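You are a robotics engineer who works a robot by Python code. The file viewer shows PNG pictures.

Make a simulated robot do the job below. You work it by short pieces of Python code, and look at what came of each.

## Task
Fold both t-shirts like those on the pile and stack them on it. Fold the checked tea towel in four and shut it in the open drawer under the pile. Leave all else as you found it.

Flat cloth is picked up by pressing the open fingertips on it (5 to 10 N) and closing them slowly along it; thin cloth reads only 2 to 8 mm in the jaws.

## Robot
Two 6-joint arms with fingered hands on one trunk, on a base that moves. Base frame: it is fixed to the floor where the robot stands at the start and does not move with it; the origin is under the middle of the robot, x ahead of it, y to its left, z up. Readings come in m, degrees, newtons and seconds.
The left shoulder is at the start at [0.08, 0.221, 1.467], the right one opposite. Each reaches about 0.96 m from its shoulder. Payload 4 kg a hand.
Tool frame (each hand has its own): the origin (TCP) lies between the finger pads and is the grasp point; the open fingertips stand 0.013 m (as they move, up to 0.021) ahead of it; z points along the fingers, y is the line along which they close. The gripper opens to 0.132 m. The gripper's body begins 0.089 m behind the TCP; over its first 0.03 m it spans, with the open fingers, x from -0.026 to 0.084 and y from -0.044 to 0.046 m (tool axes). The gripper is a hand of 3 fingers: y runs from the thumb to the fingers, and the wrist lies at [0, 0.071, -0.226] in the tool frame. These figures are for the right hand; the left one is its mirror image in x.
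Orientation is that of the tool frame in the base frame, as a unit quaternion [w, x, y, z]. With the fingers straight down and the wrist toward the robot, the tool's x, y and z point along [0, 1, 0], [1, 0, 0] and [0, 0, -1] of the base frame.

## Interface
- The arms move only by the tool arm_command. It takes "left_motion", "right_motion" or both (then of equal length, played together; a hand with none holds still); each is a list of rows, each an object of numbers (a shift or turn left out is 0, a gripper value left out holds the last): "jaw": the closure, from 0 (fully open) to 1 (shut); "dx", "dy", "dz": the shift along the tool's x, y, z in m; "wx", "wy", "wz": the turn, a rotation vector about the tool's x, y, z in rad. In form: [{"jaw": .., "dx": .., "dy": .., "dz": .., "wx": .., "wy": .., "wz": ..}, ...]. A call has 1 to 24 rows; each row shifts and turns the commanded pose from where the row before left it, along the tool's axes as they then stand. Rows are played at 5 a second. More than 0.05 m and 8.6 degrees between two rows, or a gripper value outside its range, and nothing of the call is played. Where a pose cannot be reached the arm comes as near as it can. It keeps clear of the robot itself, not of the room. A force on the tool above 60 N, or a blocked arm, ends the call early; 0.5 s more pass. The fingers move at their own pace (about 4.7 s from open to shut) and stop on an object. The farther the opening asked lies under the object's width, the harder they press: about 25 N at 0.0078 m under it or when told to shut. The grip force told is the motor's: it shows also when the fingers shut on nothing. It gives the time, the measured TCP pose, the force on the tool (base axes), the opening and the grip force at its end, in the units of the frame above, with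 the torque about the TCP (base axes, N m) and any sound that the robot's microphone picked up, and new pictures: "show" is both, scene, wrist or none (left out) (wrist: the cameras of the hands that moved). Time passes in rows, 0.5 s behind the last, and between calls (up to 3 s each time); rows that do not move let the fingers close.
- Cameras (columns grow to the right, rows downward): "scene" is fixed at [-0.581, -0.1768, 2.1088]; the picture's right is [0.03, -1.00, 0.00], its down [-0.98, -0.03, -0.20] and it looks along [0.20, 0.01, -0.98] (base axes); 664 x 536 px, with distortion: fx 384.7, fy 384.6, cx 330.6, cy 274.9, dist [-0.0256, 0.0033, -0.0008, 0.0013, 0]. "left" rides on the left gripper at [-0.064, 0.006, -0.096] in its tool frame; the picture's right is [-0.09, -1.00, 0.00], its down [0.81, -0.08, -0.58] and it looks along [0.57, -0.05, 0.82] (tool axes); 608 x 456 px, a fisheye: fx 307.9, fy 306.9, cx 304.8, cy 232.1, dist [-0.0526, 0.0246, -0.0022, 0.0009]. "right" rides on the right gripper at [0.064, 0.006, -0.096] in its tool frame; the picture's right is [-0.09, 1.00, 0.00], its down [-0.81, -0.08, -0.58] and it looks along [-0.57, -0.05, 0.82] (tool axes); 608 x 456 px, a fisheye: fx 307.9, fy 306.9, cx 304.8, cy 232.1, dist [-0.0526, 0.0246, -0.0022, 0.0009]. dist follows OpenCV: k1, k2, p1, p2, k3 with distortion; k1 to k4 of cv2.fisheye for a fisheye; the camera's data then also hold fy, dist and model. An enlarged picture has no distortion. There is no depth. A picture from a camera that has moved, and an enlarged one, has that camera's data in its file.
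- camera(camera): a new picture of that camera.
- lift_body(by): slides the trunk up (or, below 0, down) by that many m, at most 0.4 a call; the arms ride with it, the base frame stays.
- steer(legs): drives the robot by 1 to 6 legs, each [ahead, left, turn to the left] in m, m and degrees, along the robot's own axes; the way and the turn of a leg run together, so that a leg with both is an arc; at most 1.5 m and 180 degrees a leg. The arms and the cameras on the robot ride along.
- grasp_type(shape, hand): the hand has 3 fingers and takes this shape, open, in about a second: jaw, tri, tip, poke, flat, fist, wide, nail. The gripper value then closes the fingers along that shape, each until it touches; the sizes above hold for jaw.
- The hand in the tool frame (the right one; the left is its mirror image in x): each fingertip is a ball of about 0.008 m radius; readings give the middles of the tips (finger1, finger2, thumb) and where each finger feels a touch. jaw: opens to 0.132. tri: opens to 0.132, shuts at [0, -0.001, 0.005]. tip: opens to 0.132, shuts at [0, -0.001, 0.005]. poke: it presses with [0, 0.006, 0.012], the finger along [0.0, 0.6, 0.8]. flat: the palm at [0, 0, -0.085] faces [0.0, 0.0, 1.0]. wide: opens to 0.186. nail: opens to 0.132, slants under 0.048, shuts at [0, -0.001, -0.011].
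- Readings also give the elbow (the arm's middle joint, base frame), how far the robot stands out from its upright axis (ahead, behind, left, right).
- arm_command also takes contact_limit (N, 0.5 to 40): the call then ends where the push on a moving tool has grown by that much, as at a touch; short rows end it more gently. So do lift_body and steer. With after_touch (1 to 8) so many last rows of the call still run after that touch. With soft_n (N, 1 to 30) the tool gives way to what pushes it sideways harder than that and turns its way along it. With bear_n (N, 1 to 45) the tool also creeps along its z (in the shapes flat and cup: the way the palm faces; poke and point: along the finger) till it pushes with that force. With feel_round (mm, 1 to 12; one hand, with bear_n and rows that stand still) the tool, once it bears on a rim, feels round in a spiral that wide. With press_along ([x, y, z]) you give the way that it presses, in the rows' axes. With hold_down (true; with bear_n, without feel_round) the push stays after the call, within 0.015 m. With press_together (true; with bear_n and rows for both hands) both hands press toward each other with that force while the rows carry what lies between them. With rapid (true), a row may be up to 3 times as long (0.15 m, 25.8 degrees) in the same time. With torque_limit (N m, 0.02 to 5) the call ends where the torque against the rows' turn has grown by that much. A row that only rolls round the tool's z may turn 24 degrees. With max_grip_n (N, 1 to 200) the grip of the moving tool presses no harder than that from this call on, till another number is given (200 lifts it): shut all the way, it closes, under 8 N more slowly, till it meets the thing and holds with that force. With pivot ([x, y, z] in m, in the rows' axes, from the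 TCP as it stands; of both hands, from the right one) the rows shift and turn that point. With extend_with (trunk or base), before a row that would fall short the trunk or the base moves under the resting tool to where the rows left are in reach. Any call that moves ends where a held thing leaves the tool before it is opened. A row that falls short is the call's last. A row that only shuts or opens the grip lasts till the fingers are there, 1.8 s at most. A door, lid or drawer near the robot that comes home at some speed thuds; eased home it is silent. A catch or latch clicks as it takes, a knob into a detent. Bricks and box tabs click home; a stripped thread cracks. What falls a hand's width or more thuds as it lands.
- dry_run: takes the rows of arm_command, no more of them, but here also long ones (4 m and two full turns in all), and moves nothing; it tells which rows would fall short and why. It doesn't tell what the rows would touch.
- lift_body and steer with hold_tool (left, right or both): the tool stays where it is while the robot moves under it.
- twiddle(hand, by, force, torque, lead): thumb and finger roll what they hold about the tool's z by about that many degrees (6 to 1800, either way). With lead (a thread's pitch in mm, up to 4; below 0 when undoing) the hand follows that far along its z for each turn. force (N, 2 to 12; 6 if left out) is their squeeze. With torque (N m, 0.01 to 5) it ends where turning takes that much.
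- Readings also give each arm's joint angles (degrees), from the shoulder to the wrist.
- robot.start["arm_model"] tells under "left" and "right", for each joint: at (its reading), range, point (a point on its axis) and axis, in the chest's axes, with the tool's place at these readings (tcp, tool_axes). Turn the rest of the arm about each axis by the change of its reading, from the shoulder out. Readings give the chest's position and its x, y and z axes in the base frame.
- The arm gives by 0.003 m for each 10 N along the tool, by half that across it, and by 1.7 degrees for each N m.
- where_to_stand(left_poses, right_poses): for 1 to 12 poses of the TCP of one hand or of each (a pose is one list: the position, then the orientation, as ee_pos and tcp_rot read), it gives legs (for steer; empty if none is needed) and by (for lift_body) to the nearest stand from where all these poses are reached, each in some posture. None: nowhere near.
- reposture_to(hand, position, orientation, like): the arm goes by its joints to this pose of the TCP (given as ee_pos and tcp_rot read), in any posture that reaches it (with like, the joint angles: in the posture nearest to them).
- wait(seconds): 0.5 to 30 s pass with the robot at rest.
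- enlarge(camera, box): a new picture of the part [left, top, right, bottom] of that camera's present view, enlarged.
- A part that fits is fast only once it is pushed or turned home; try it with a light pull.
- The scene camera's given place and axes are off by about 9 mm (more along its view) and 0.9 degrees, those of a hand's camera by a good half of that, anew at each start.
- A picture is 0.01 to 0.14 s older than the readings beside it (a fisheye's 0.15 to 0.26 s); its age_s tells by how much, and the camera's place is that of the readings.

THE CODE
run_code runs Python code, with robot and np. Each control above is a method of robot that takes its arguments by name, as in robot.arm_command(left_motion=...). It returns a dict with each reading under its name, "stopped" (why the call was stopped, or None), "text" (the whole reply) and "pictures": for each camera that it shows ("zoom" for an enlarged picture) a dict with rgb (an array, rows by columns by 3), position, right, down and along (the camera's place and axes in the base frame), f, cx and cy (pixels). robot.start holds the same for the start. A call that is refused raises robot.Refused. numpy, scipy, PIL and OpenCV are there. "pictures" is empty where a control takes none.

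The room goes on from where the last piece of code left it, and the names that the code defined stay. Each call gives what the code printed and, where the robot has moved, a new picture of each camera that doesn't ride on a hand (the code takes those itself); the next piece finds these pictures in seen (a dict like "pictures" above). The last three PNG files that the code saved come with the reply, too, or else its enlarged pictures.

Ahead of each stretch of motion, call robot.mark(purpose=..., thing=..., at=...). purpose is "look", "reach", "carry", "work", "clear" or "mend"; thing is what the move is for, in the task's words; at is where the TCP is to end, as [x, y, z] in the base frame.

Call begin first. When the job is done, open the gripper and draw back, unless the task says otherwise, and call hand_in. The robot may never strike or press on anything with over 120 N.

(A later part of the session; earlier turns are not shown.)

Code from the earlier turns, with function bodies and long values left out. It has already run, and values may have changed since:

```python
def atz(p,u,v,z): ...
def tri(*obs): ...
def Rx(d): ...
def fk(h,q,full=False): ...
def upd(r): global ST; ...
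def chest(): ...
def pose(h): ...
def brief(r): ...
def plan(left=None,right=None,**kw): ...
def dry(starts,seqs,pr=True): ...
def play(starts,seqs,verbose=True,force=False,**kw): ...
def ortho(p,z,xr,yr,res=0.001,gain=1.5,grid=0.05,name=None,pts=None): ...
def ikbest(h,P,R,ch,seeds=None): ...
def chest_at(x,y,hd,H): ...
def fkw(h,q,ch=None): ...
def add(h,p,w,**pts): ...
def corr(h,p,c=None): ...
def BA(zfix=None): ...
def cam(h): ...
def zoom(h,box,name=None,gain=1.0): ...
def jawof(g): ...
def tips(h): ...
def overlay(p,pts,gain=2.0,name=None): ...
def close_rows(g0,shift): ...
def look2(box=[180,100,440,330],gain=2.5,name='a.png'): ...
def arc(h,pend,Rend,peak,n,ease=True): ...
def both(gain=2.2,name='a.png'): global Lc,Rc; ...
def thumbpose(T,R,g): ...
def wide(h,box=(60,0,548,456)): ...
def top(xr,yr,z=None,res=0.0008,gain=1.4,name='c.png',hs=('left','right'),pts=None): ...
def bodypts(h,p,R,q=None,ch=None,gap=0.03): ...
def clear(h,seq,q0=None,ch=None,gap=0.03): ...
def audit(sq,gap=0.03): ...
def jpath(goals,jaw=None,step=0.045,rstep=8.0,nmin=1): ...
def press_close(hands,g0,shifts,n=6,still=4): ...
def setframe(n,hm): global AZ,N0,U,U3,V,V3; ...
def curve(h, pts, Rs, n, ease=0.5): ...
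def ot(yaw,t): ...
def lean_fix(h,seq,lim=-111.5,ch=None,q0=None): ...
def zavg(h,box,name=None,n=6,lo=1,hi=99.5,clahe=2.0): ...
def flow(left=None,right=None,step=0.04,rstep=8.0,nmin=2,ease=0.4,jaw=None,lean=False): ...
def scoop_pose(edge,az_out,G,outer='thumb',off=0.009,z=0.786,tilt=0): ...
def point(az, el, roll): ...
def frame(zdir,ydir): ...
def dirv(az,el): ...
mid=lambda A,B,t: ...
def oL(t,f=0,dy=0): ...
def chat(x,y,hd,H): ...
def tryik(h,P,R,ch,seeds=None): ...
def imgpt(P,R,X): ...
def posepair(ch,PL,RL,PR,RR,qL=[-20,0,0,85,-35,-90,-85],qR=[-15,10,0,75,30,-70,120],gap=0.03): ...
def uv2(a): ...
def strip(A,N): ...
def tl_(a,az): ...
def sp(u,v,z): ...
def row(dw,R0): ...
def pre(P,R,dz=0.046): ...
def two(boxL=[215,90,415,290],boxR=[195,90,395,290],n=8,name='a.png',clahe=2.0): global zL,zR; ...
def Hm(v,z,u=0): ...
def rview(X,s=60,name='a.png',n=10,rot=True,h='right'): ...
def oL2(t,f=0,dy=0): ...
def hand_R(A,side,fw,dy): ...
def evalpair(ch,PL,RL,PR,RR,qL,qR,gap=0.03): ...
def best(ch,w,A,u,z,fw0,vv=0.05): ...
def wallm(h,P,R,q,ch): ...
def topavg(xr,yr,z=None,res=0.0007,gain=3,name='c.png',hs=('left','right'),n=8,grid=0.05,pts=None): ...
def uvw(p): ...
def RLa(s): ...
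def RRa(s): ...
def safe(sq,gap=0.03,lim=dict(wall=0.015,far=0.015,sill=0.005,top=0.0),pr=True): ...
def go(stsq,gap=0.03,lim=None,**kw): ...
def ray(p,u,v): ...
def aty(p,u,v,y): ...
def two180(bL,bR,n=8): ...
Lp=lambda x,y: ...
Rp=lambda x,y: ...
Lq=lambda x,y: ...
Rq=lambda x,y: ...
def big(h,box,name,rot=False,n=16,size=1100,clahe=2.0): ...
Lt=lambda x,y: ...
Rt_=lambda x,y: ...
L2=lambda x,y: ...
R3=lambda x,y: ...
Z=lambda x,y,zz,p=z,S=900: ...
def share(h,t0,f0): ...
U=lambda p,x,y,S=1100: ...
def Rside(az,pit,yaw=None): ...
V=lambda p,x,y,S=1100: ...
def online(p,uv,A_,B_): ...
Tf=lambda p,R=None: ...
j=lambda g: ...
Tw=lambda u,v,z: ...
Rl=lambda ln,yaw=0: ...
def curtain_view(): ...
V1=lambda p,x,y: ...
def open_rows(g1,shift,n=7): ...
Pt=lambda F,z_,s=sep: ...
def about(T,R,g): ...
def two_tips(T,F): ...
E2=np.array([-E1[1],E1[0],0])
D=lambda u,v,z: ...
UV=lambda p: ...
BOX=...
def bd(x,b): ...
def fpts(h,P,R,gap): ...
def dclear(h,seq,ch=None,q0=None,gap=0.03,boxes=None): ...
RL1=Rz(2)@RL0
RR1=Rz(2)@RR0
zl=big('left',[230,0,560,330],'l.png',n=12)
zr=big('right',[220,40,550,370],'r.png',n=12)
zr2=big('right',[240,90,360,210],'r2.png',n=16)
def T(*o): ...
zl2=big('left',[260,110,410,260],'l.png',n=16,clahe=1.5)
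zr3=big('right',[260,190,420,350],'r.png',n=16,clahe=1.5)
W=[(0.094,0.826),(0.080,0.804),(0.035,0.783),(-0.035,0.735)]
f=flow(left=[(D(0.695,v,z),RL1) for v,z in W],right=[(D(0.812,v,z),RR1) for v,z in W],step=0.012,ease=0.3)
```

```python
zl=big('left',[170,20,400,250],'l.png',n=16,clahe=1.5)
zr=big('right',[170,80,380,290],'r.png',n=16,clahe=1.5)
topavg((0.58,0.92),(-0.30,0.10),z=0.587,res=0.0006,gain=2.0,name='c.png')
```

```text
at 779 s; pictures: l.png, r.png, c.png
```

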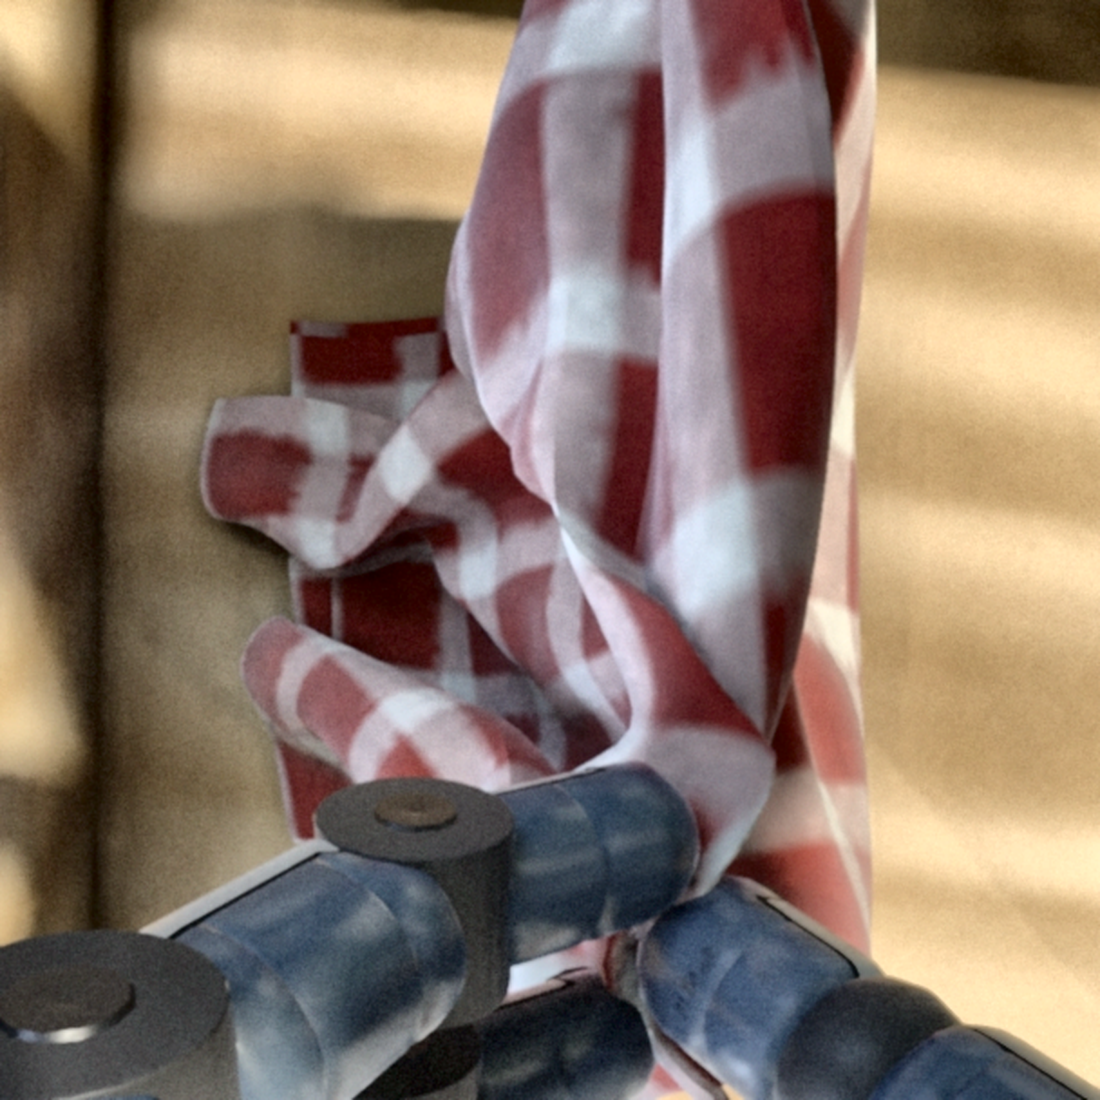

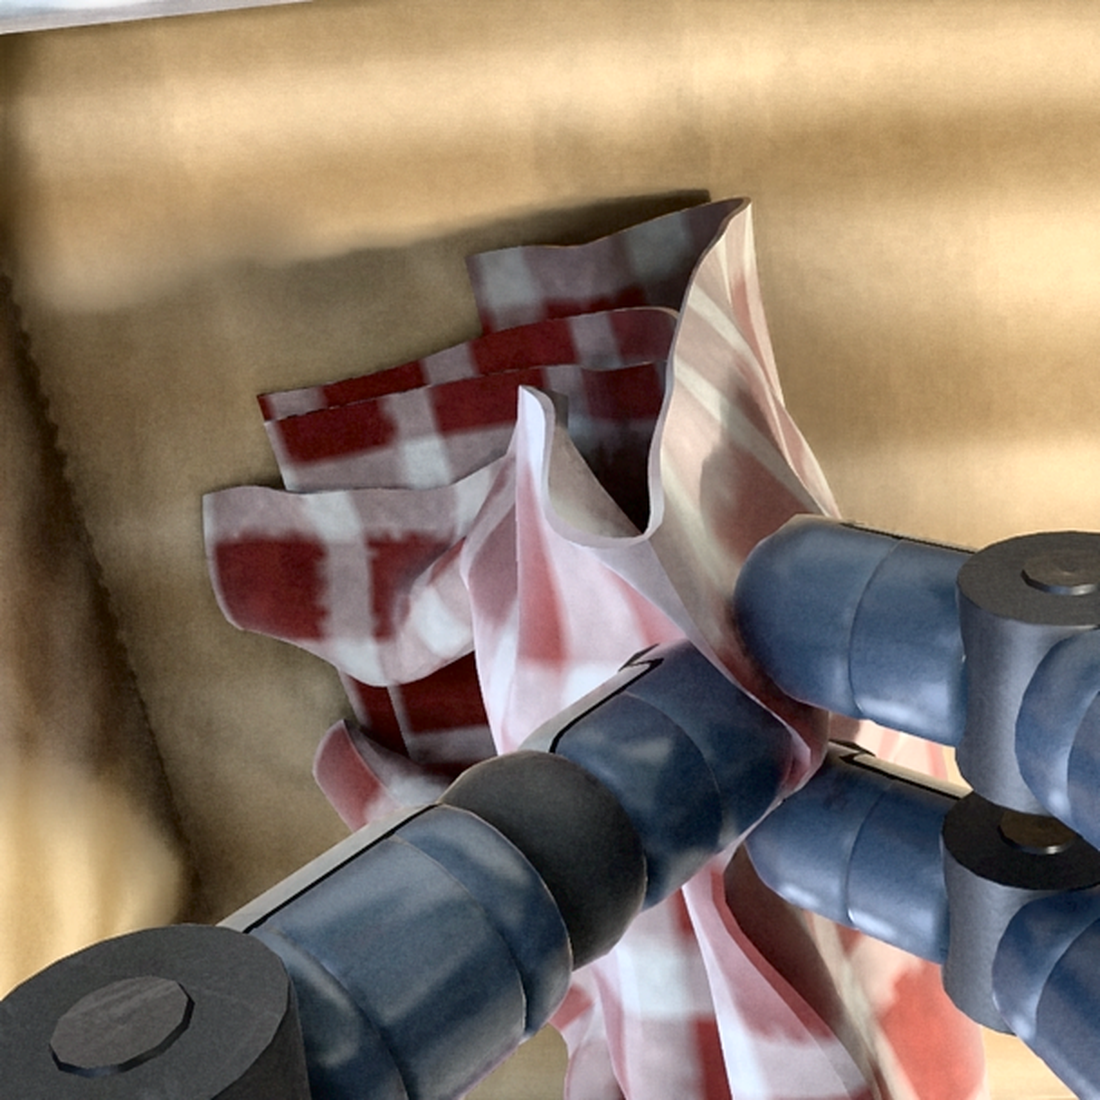

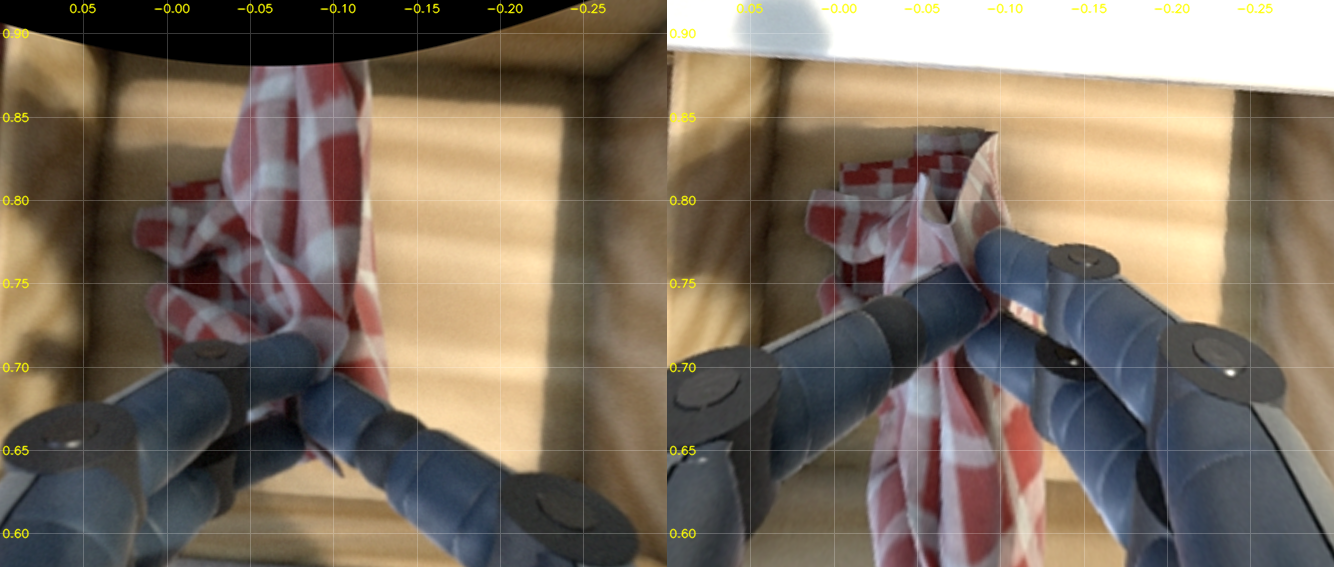

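```python
for a,b in [((220,400),(205,495)),((210,515),(235,625)),((325,568),(375,685)),((280,620),(345,720)),((243,660),(315,765)),((292,322),(262,397)),((400,460),(435,615)),((340,640),(405,755))]:
    X,e=tri(V(zl,*a),V(zr,*b));print(a,UV(X),e)
zl4=big('left',[205,100,315,210],'l.png',n=24,clahe=2.5)
zr4=big('right',[200,160,290,250],'r.png',n=24,clahe=2.5)
```

```text
(220, 400) [0.7977 0.0773 0.5673] [0.0009, 0.0009]
(210, 515) [0.7711 0.0765 0.5726] [0.001, 0.001]
(325, 568) [0.76   0.0458 0.5847] [0.001, 0.001]
(280, 620) [0.749  0.0574 0.5766] [0.0017, 0.0017]
(243, 660) [0.7391 0.0658 0.5773] [0.0013, 0.0013]
(292, 322) [0.8161 0.061  0.567 ] [0.0013, 0.0013]
(400, 460) [0.7798 0.0264 0.6004] [0.0012, 0.0012]
(340, 640) [0.7447 0.0415 0.5871] [0.0005, 0.0005]
at 779 s; pictures: l.png, r.png
```

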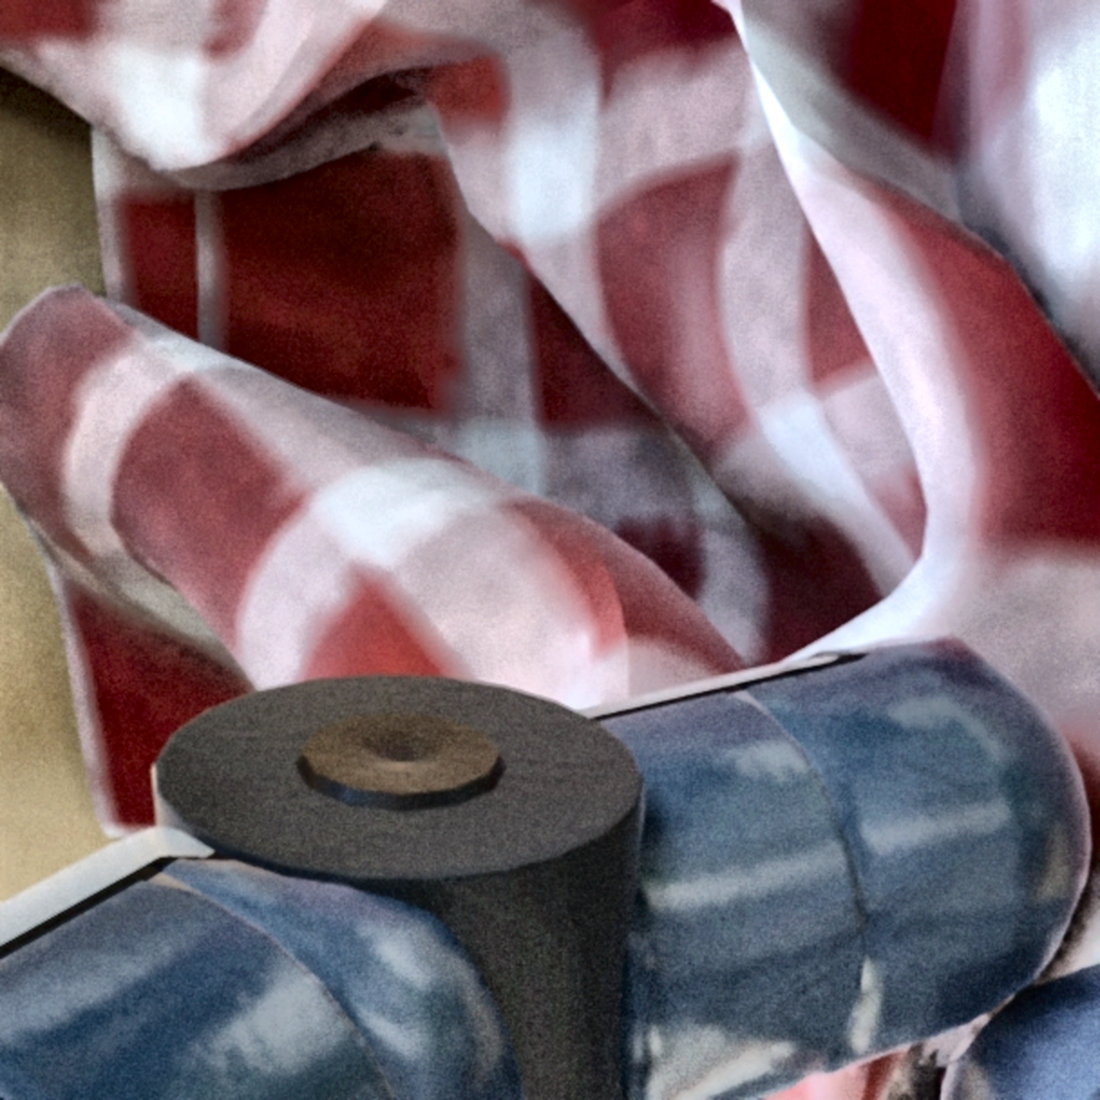

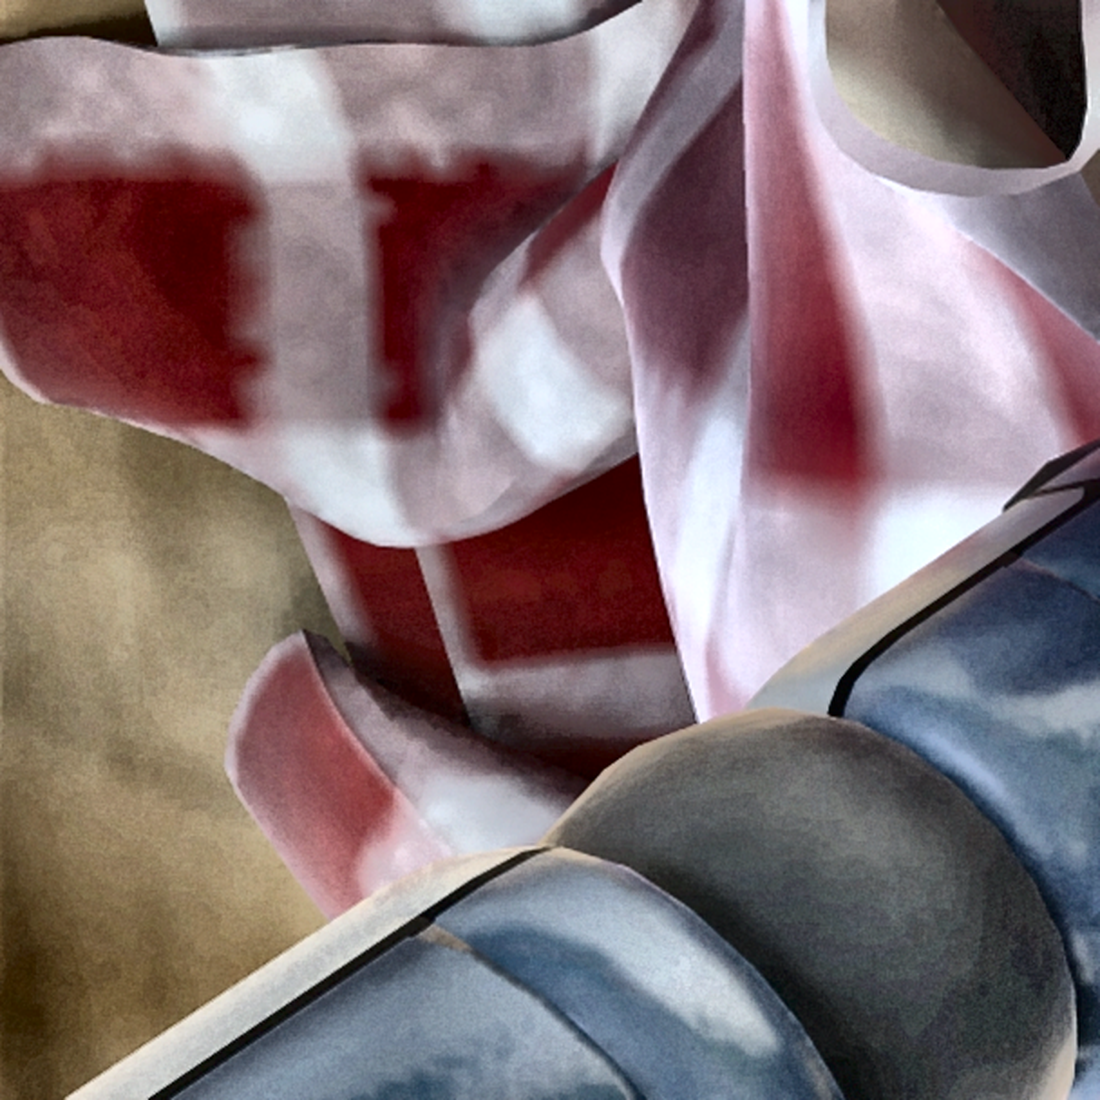

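```python
W=[(-0.085,0.690),(-0.128,0.652)]
f=flow(left=[(D(0.695,v,z),RL1) for v,z in W],right=[(D(0.812,v,z),RR1) for v,z in W],step=0.014,ease=0.4)
print(dclear('left',f[1]['left'],gap=0.0),dclear('right',f[1]['right'],gap=0.0))
r=go(f,lim={})
both(2.0,'a.png')
zl=big('left',[100,0,608,456],'l.png',n=12,clahe=1.5)
zr=big('right',[100,0,608,456],'r.png',n=12,clahe=1.5)
```

```text
({'wallR': 0.035, 'front': 0.027, 'floor': 0.054}, 0.0, array([-34.,   5.,   0.,  82.,  25., -49., 106.])) ({'wallR': 0.039, 'floor': 0.058, 'chest': 0.042}, 0.0, array([ -8.,  27.,   0.,  55.,  41., -74.,  86.]))
left 11 {'wall': 0.713, 'far': 0.468, 'sill': 9.0, 'top': 0.115, 'ik': 0.0} [-34.   5.   0.  82.  25. -49. 106.]
right 11 {'wall': 0.918, 'far': 0.315, 'sill': 0.313, 'top': 9.0, 'ik': 0.0} [ -8.  27.   0.  55.  41. -74.  86.]
between 0.029
t=782.1 stopped=None
 left p=[0.684, -0.1767, 0.6524] F=[0.2, 0.0, -0.4] gap=0.0 gf=24.7 q=[-34.7, 4.8, 0.0, 82.8, 24.2, -49.0, 106.4]
 right p=[0.8008, -0.1845, 0.6517] F=[-2.5, -0.5, 0.5] gap=0.0 gf=25.0 q=[-8.1, 26.2, 0.0, 55.6, 41.1, -74.1, 86.6]
at 782 s; pictures: scene, a.png, l.png, r.png
```

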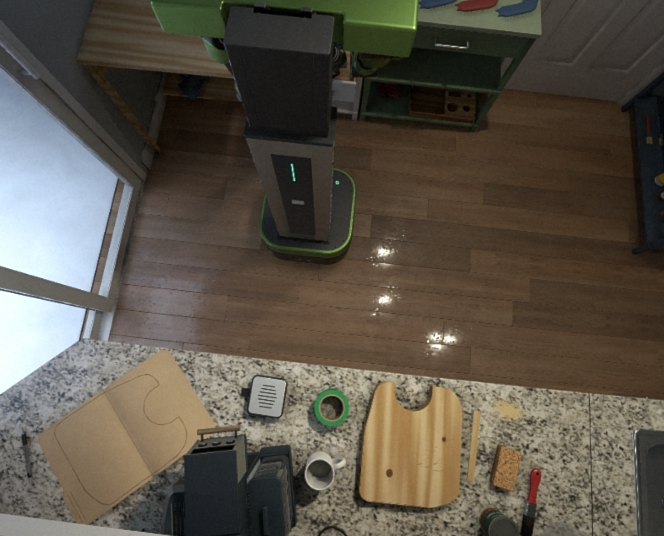

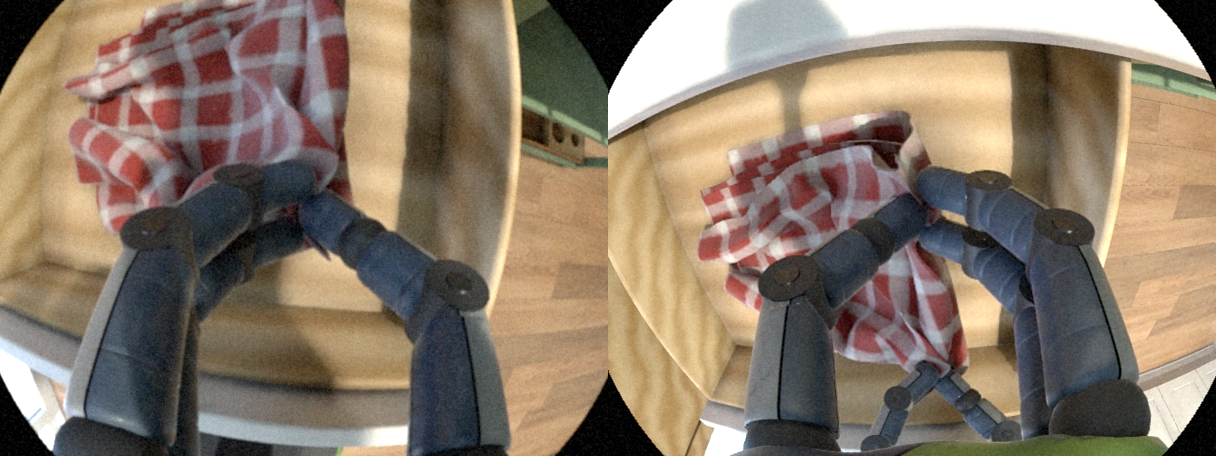

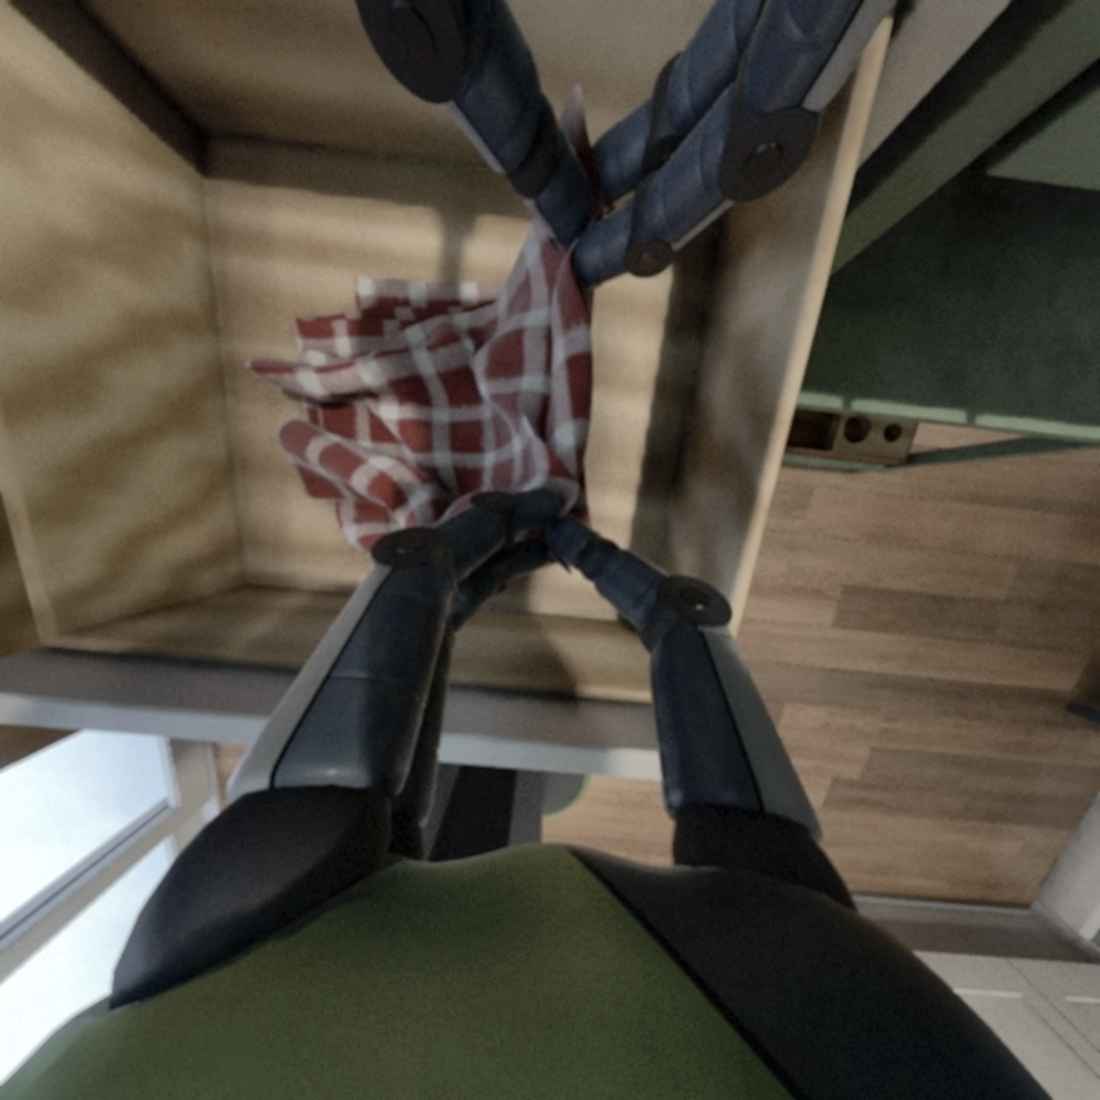

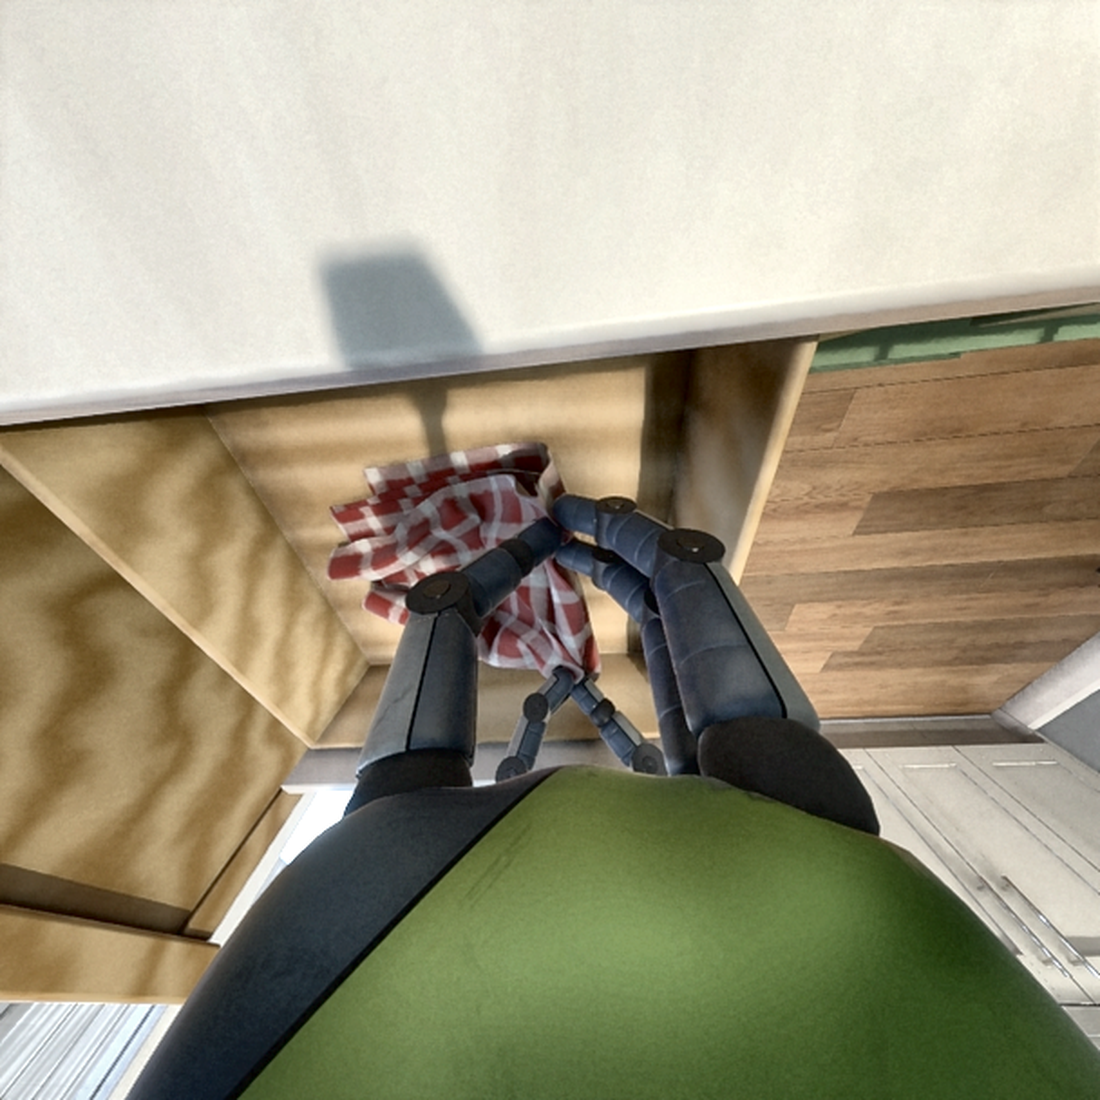

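```python
for nm,a,b in [('floor FL',(245,585),(370,665)),('rim FL',(50,642),(315,748)),('L thumb knuckle',(697,598),(643,757)),('L finger knuckle',(408,546),(512,767)),('corner2',(297,319),(329,506)),('corner bot',(358,279),(364,469)),('corner top',(248,364),(330,548))]:
    X,e=tri(V(zl,*a),V(zr,*b));pL,RL=pose('left');print(nm,UV(X),e,(RL.T@(X-pL)).round(4))
for nm,z_,pt,z in[('R floor edge',zl,(690,350),0.572),('R floor edge',zr,(683,400),0.572),('rim in',zl,(790,360),0.648),('rim in',zr,(775,440),0.648),('rim in',zl,(790,360),0.655),('rim in',zr,(775,440),0.655)]:
    print(nm,UV(atz(*V(z_,*pt),z)))
topavg((0.60,0.90),(-0.29,0.08),z=0.58,res=0.0006,gain=2.0,name='c.png')
```

```text
floor FL [0.621  0.105  0.5677] [0.0014, 0.0014] [0.1028 0.2315 0.0547]
rim FL [0.6209 0.1008 0.6512] [0.0006, 0.0006] [ 0.0674  0.2303 -0.021 ]
L thumb knuckle [ 0.6862 -0.1712  0.69  ] [0.0015, 0.0015] [-0.0083 -0.0411 -0.0393]
L finger knuckle [ 0.6947 -0.0932  0.6969] [0.0028, 0.0028] [-0.0189  0.0369 -0.0388]
corner2 [0.8126 0.0547 0.5647] [0.0007, 0.0007] [-0.0695  0.178   0.1367]
corner bot [0.8387 0.0117 0.5668] [0.0008, 0.0008] [-0.094   0.1347  0.1442]
corner top [0.7771 0.0726 0.5735] [0.0062, 0.0062] [-0.041   0.1968  0.1144]
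R floor edge [ 0.8184 -0.2088  0.572 ]
R floor edge [ 0.8629 -0.2145  0.572 ]
rim in [ 0.7758 -0.2167  0.648 ]
rim in [ 0.8472 -0.2204  0.648 ]
rim in [ 0.7718 -0.2112  0.655 ]
rim in [ 0.8485 -0.2149  0.655 ]
at 782 s; pictures: c.png
```

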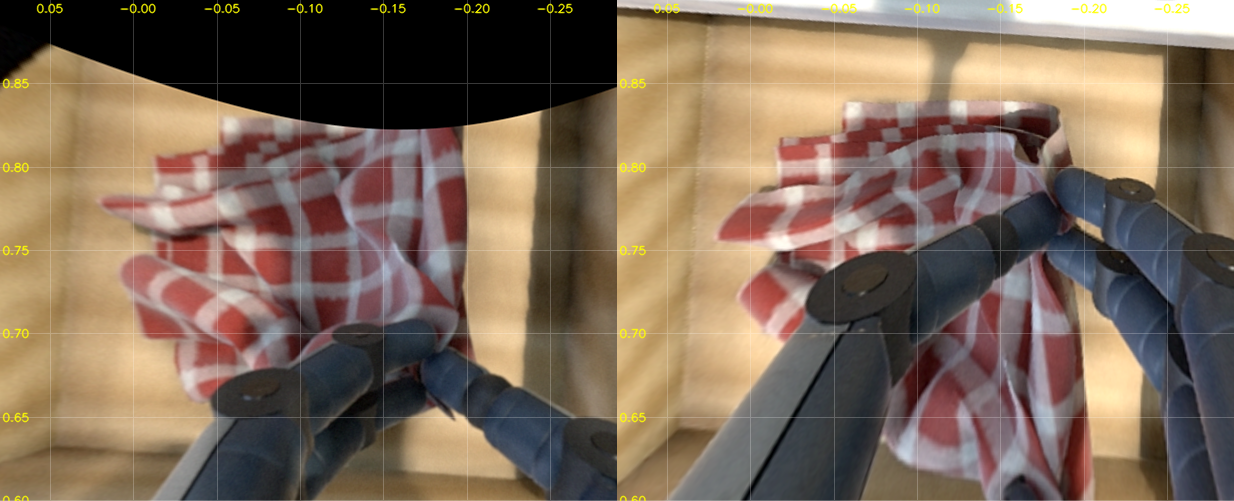

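```python
def bodypts(h,p,R,q=None,ch=None,gap=0.03):
    s=1 if h=='right' else -1
    L=[((s*x,y,z),0.0) for x in(-0.026,0.084) for y in(-0.044,0.046) for z in(-0.089,-0.125) if not(x>0.05)]
    L+=[((s*0.084,y,z),0.0) for y in(-0.02,0.03) for z in(-0.089,-0.125)]
    k=0.042+gap*0.27
    L+=[((x,k,-0.04),0.012) for x in(-0.014,0.014)]+[((0,-k,-0.04),0.012)]
    L+=[((0,0.026,-0.172),0.05),((0,0.071,-0.226),0.05)]
    P=[(p+R@np.array(a),r) for a,r in L]
    if q is not None:
        c,C=ch if ch is not None else chest();pts=fk(h,q,True)[2]
        e=c+C@pts[3];w=c+C@pts[5]
        P+=[(e,0.075)]+[(e+(w-e)*t,0.05) for t in(0.33,0.66)]
    return P
def fpts(h,P,R,gap):
    k=0.042+gap*0.27;g=0.008+gap/2;L=[]
    for t in(0,0.33,0.66):
        L+=[((x,g+(k-g)*t,0.005-0.045*t),0.008+0.004*t) for x in(-0.013,0.013)]+[((0,-(g+(k-g)*t),0.005-0.045*t),0.008+0.004*t)]
    return [(P+R@np.array(a),r) for a,r in L]
BOX.update(wallR=([0.605,-0.222,0.56],[0.88,-0.212,0.653]),wallL=([0.605,0.101,0.56],[0.88,0.112,0.653]),front=([0.600,-0.234,0.56],[0.624,0.126,0.673]),floor=([0.6,-0.22,0.5],[0.9,0.11,0.567]))
W=[(-0.146,0.636),(-0.151,0.616)]
f=flow(left=[(D(0.695,v,z),RL1) for v,z in W],right=[(D(0.812,v,z),RR1) for v,z in W],step=0.008,ease=0.4)
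print(dclear('left',f[1]['left'],gap=0.0),dclear('right',f[1]['right'],gap=0.0))
r=go(f,lim={},contact_limit=6)
both(2.0,'a.png')
```

```text
({'wallR': 0.005, 'front': 0.015, 'floor': 0.031}, 0.0, array([-37.,   9.,   0.,  72.,  26., -42., 105.])) ({'wallR': 0.007, 'floor': 0.035, 'chest': 0.013, 'cart': 0.056}, 0.0, array([ -6.,  29.,   0.,  45.,  43., -70.,  79.]))
left 7 {'wall': 0.746, 'far': 0.468, 'sill': 9.0, 'top': 9.0, 'ik': 0.0} [-37.   9.   0.  72.  26. -42. 105.]
right 7 {'wall': 1.016, 'far': 0.316, 'sill': 0.604, 'top': 9.0, 'ik': 0.0} [ -6.  29.   0.  45.  43. -70.  79.]
between 0.029
t=784.9 stopped=None
 left p=[0.6832, -0.199, 0.6156] F=[-0.2, 0.4, -0.1] gap=0.0 gf=25.3 q=[-37.1, 8.3, 0.0, 72.1, 25.4, -41.5, 105.2]
 right p=[0.7995, -0.2072, 0.6165] F=[-2.2, 0.1, 0.7] gap=0.0 gf=25.1 q=[-5.7, 28.3, 0.0, 46.0, 42.8, -70.1, 79.5]
at 785 s; pictures: scene, a.png
```

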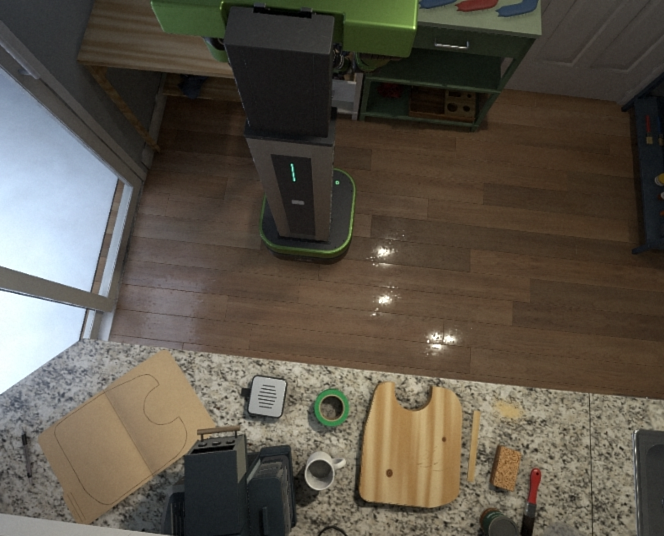

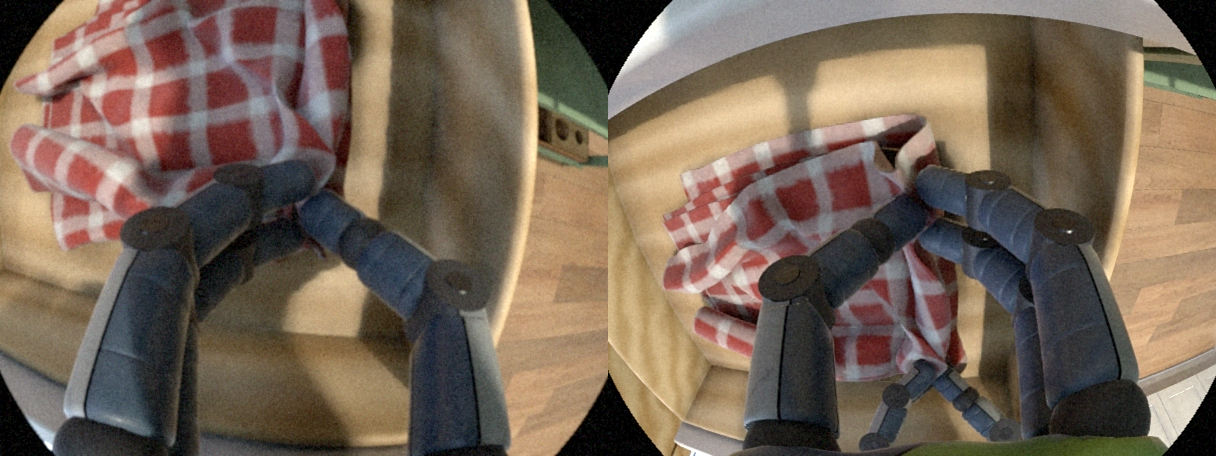

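```python
robot.mark(purpose='clear',thing='folded tea towel',at=D(0.695,-0.145,0.68).round(3).tolist())
rows={}
for h in('left','right'):
    p,R=pose(h);rs=[]
    for i in range(5): rs.append(dict(jaw=float(jawof(0.008+(0.030-0.008)*(i+1)/5)),**row(E2*0.0012,R)))
    rs+=[{},{}]
    for dz,dv in[(0.006,0),(0.010,0),(0.014,0),(0.016,-0.001),(0.014,-0.001),(0.008,0)]: rs.append(row(E2*dv+np.array([0,0,dz]),R))
    rows[h+'_motion']=rs
r=upd(robot.arm_command(**rows));brief(r)
both(2.0,'a.png')
topavg((0.60,0.90),(-0.29,0.08),z=0.578,res=0.0006,gain=2.0,name='c.png')
```

```text
t=788.4 stopped=None
 left p=[0.6831, -0.1941, 0.6841] F=[-1.8, 0.2, -0.4] gap=0.0285 gf=0.1 q=[-36.6, 5.9, 0.0, 86.8, 21.3, -52.9, 111.1]
 right p=[0.7999, -0.2033, 0.6841] F=[-0.8, -0.6, 0.0] gap=0.0298 gf=0.0 q=[-6.1, 24.5, 0.0, 63.8, 40.3, -80.3, 89.4]
at 788 s; pictures: scene, a.png, c.png
```

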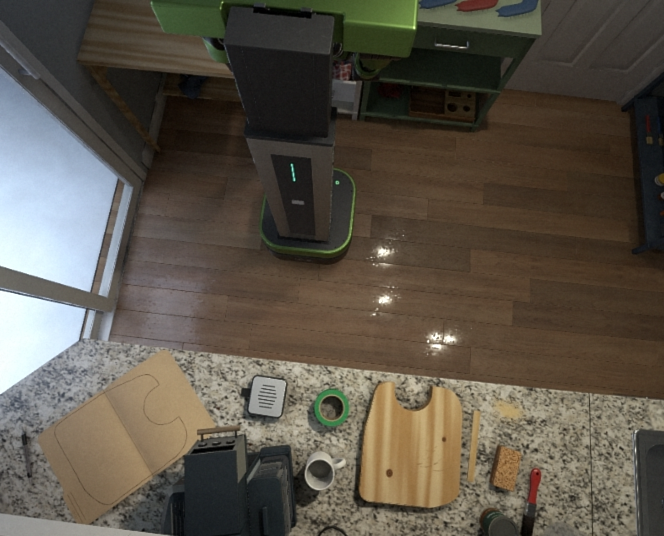

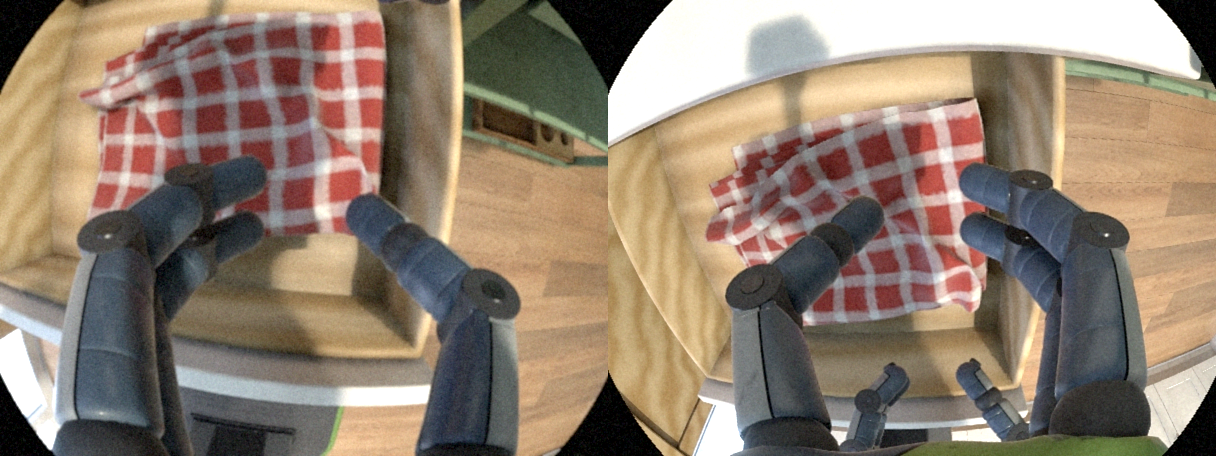

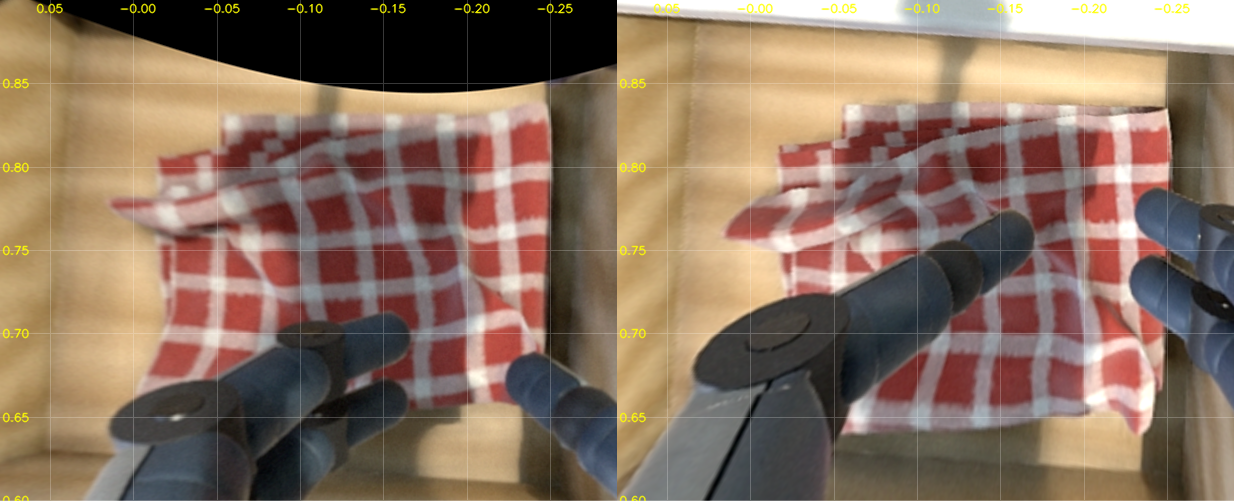

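```python
zl=big('left',[60,20,260,220],'l.png',n=20,clahe=1.5)
zr=big('right',[80,110,260,290],'r.png',n=20,clahe=1.5)
zr5=big('right',[90,70,400,340],'r2.png',n=16,clahe=1.5)
```

```text
at 788 s; pictures: l.png, r.png, r2.png
```

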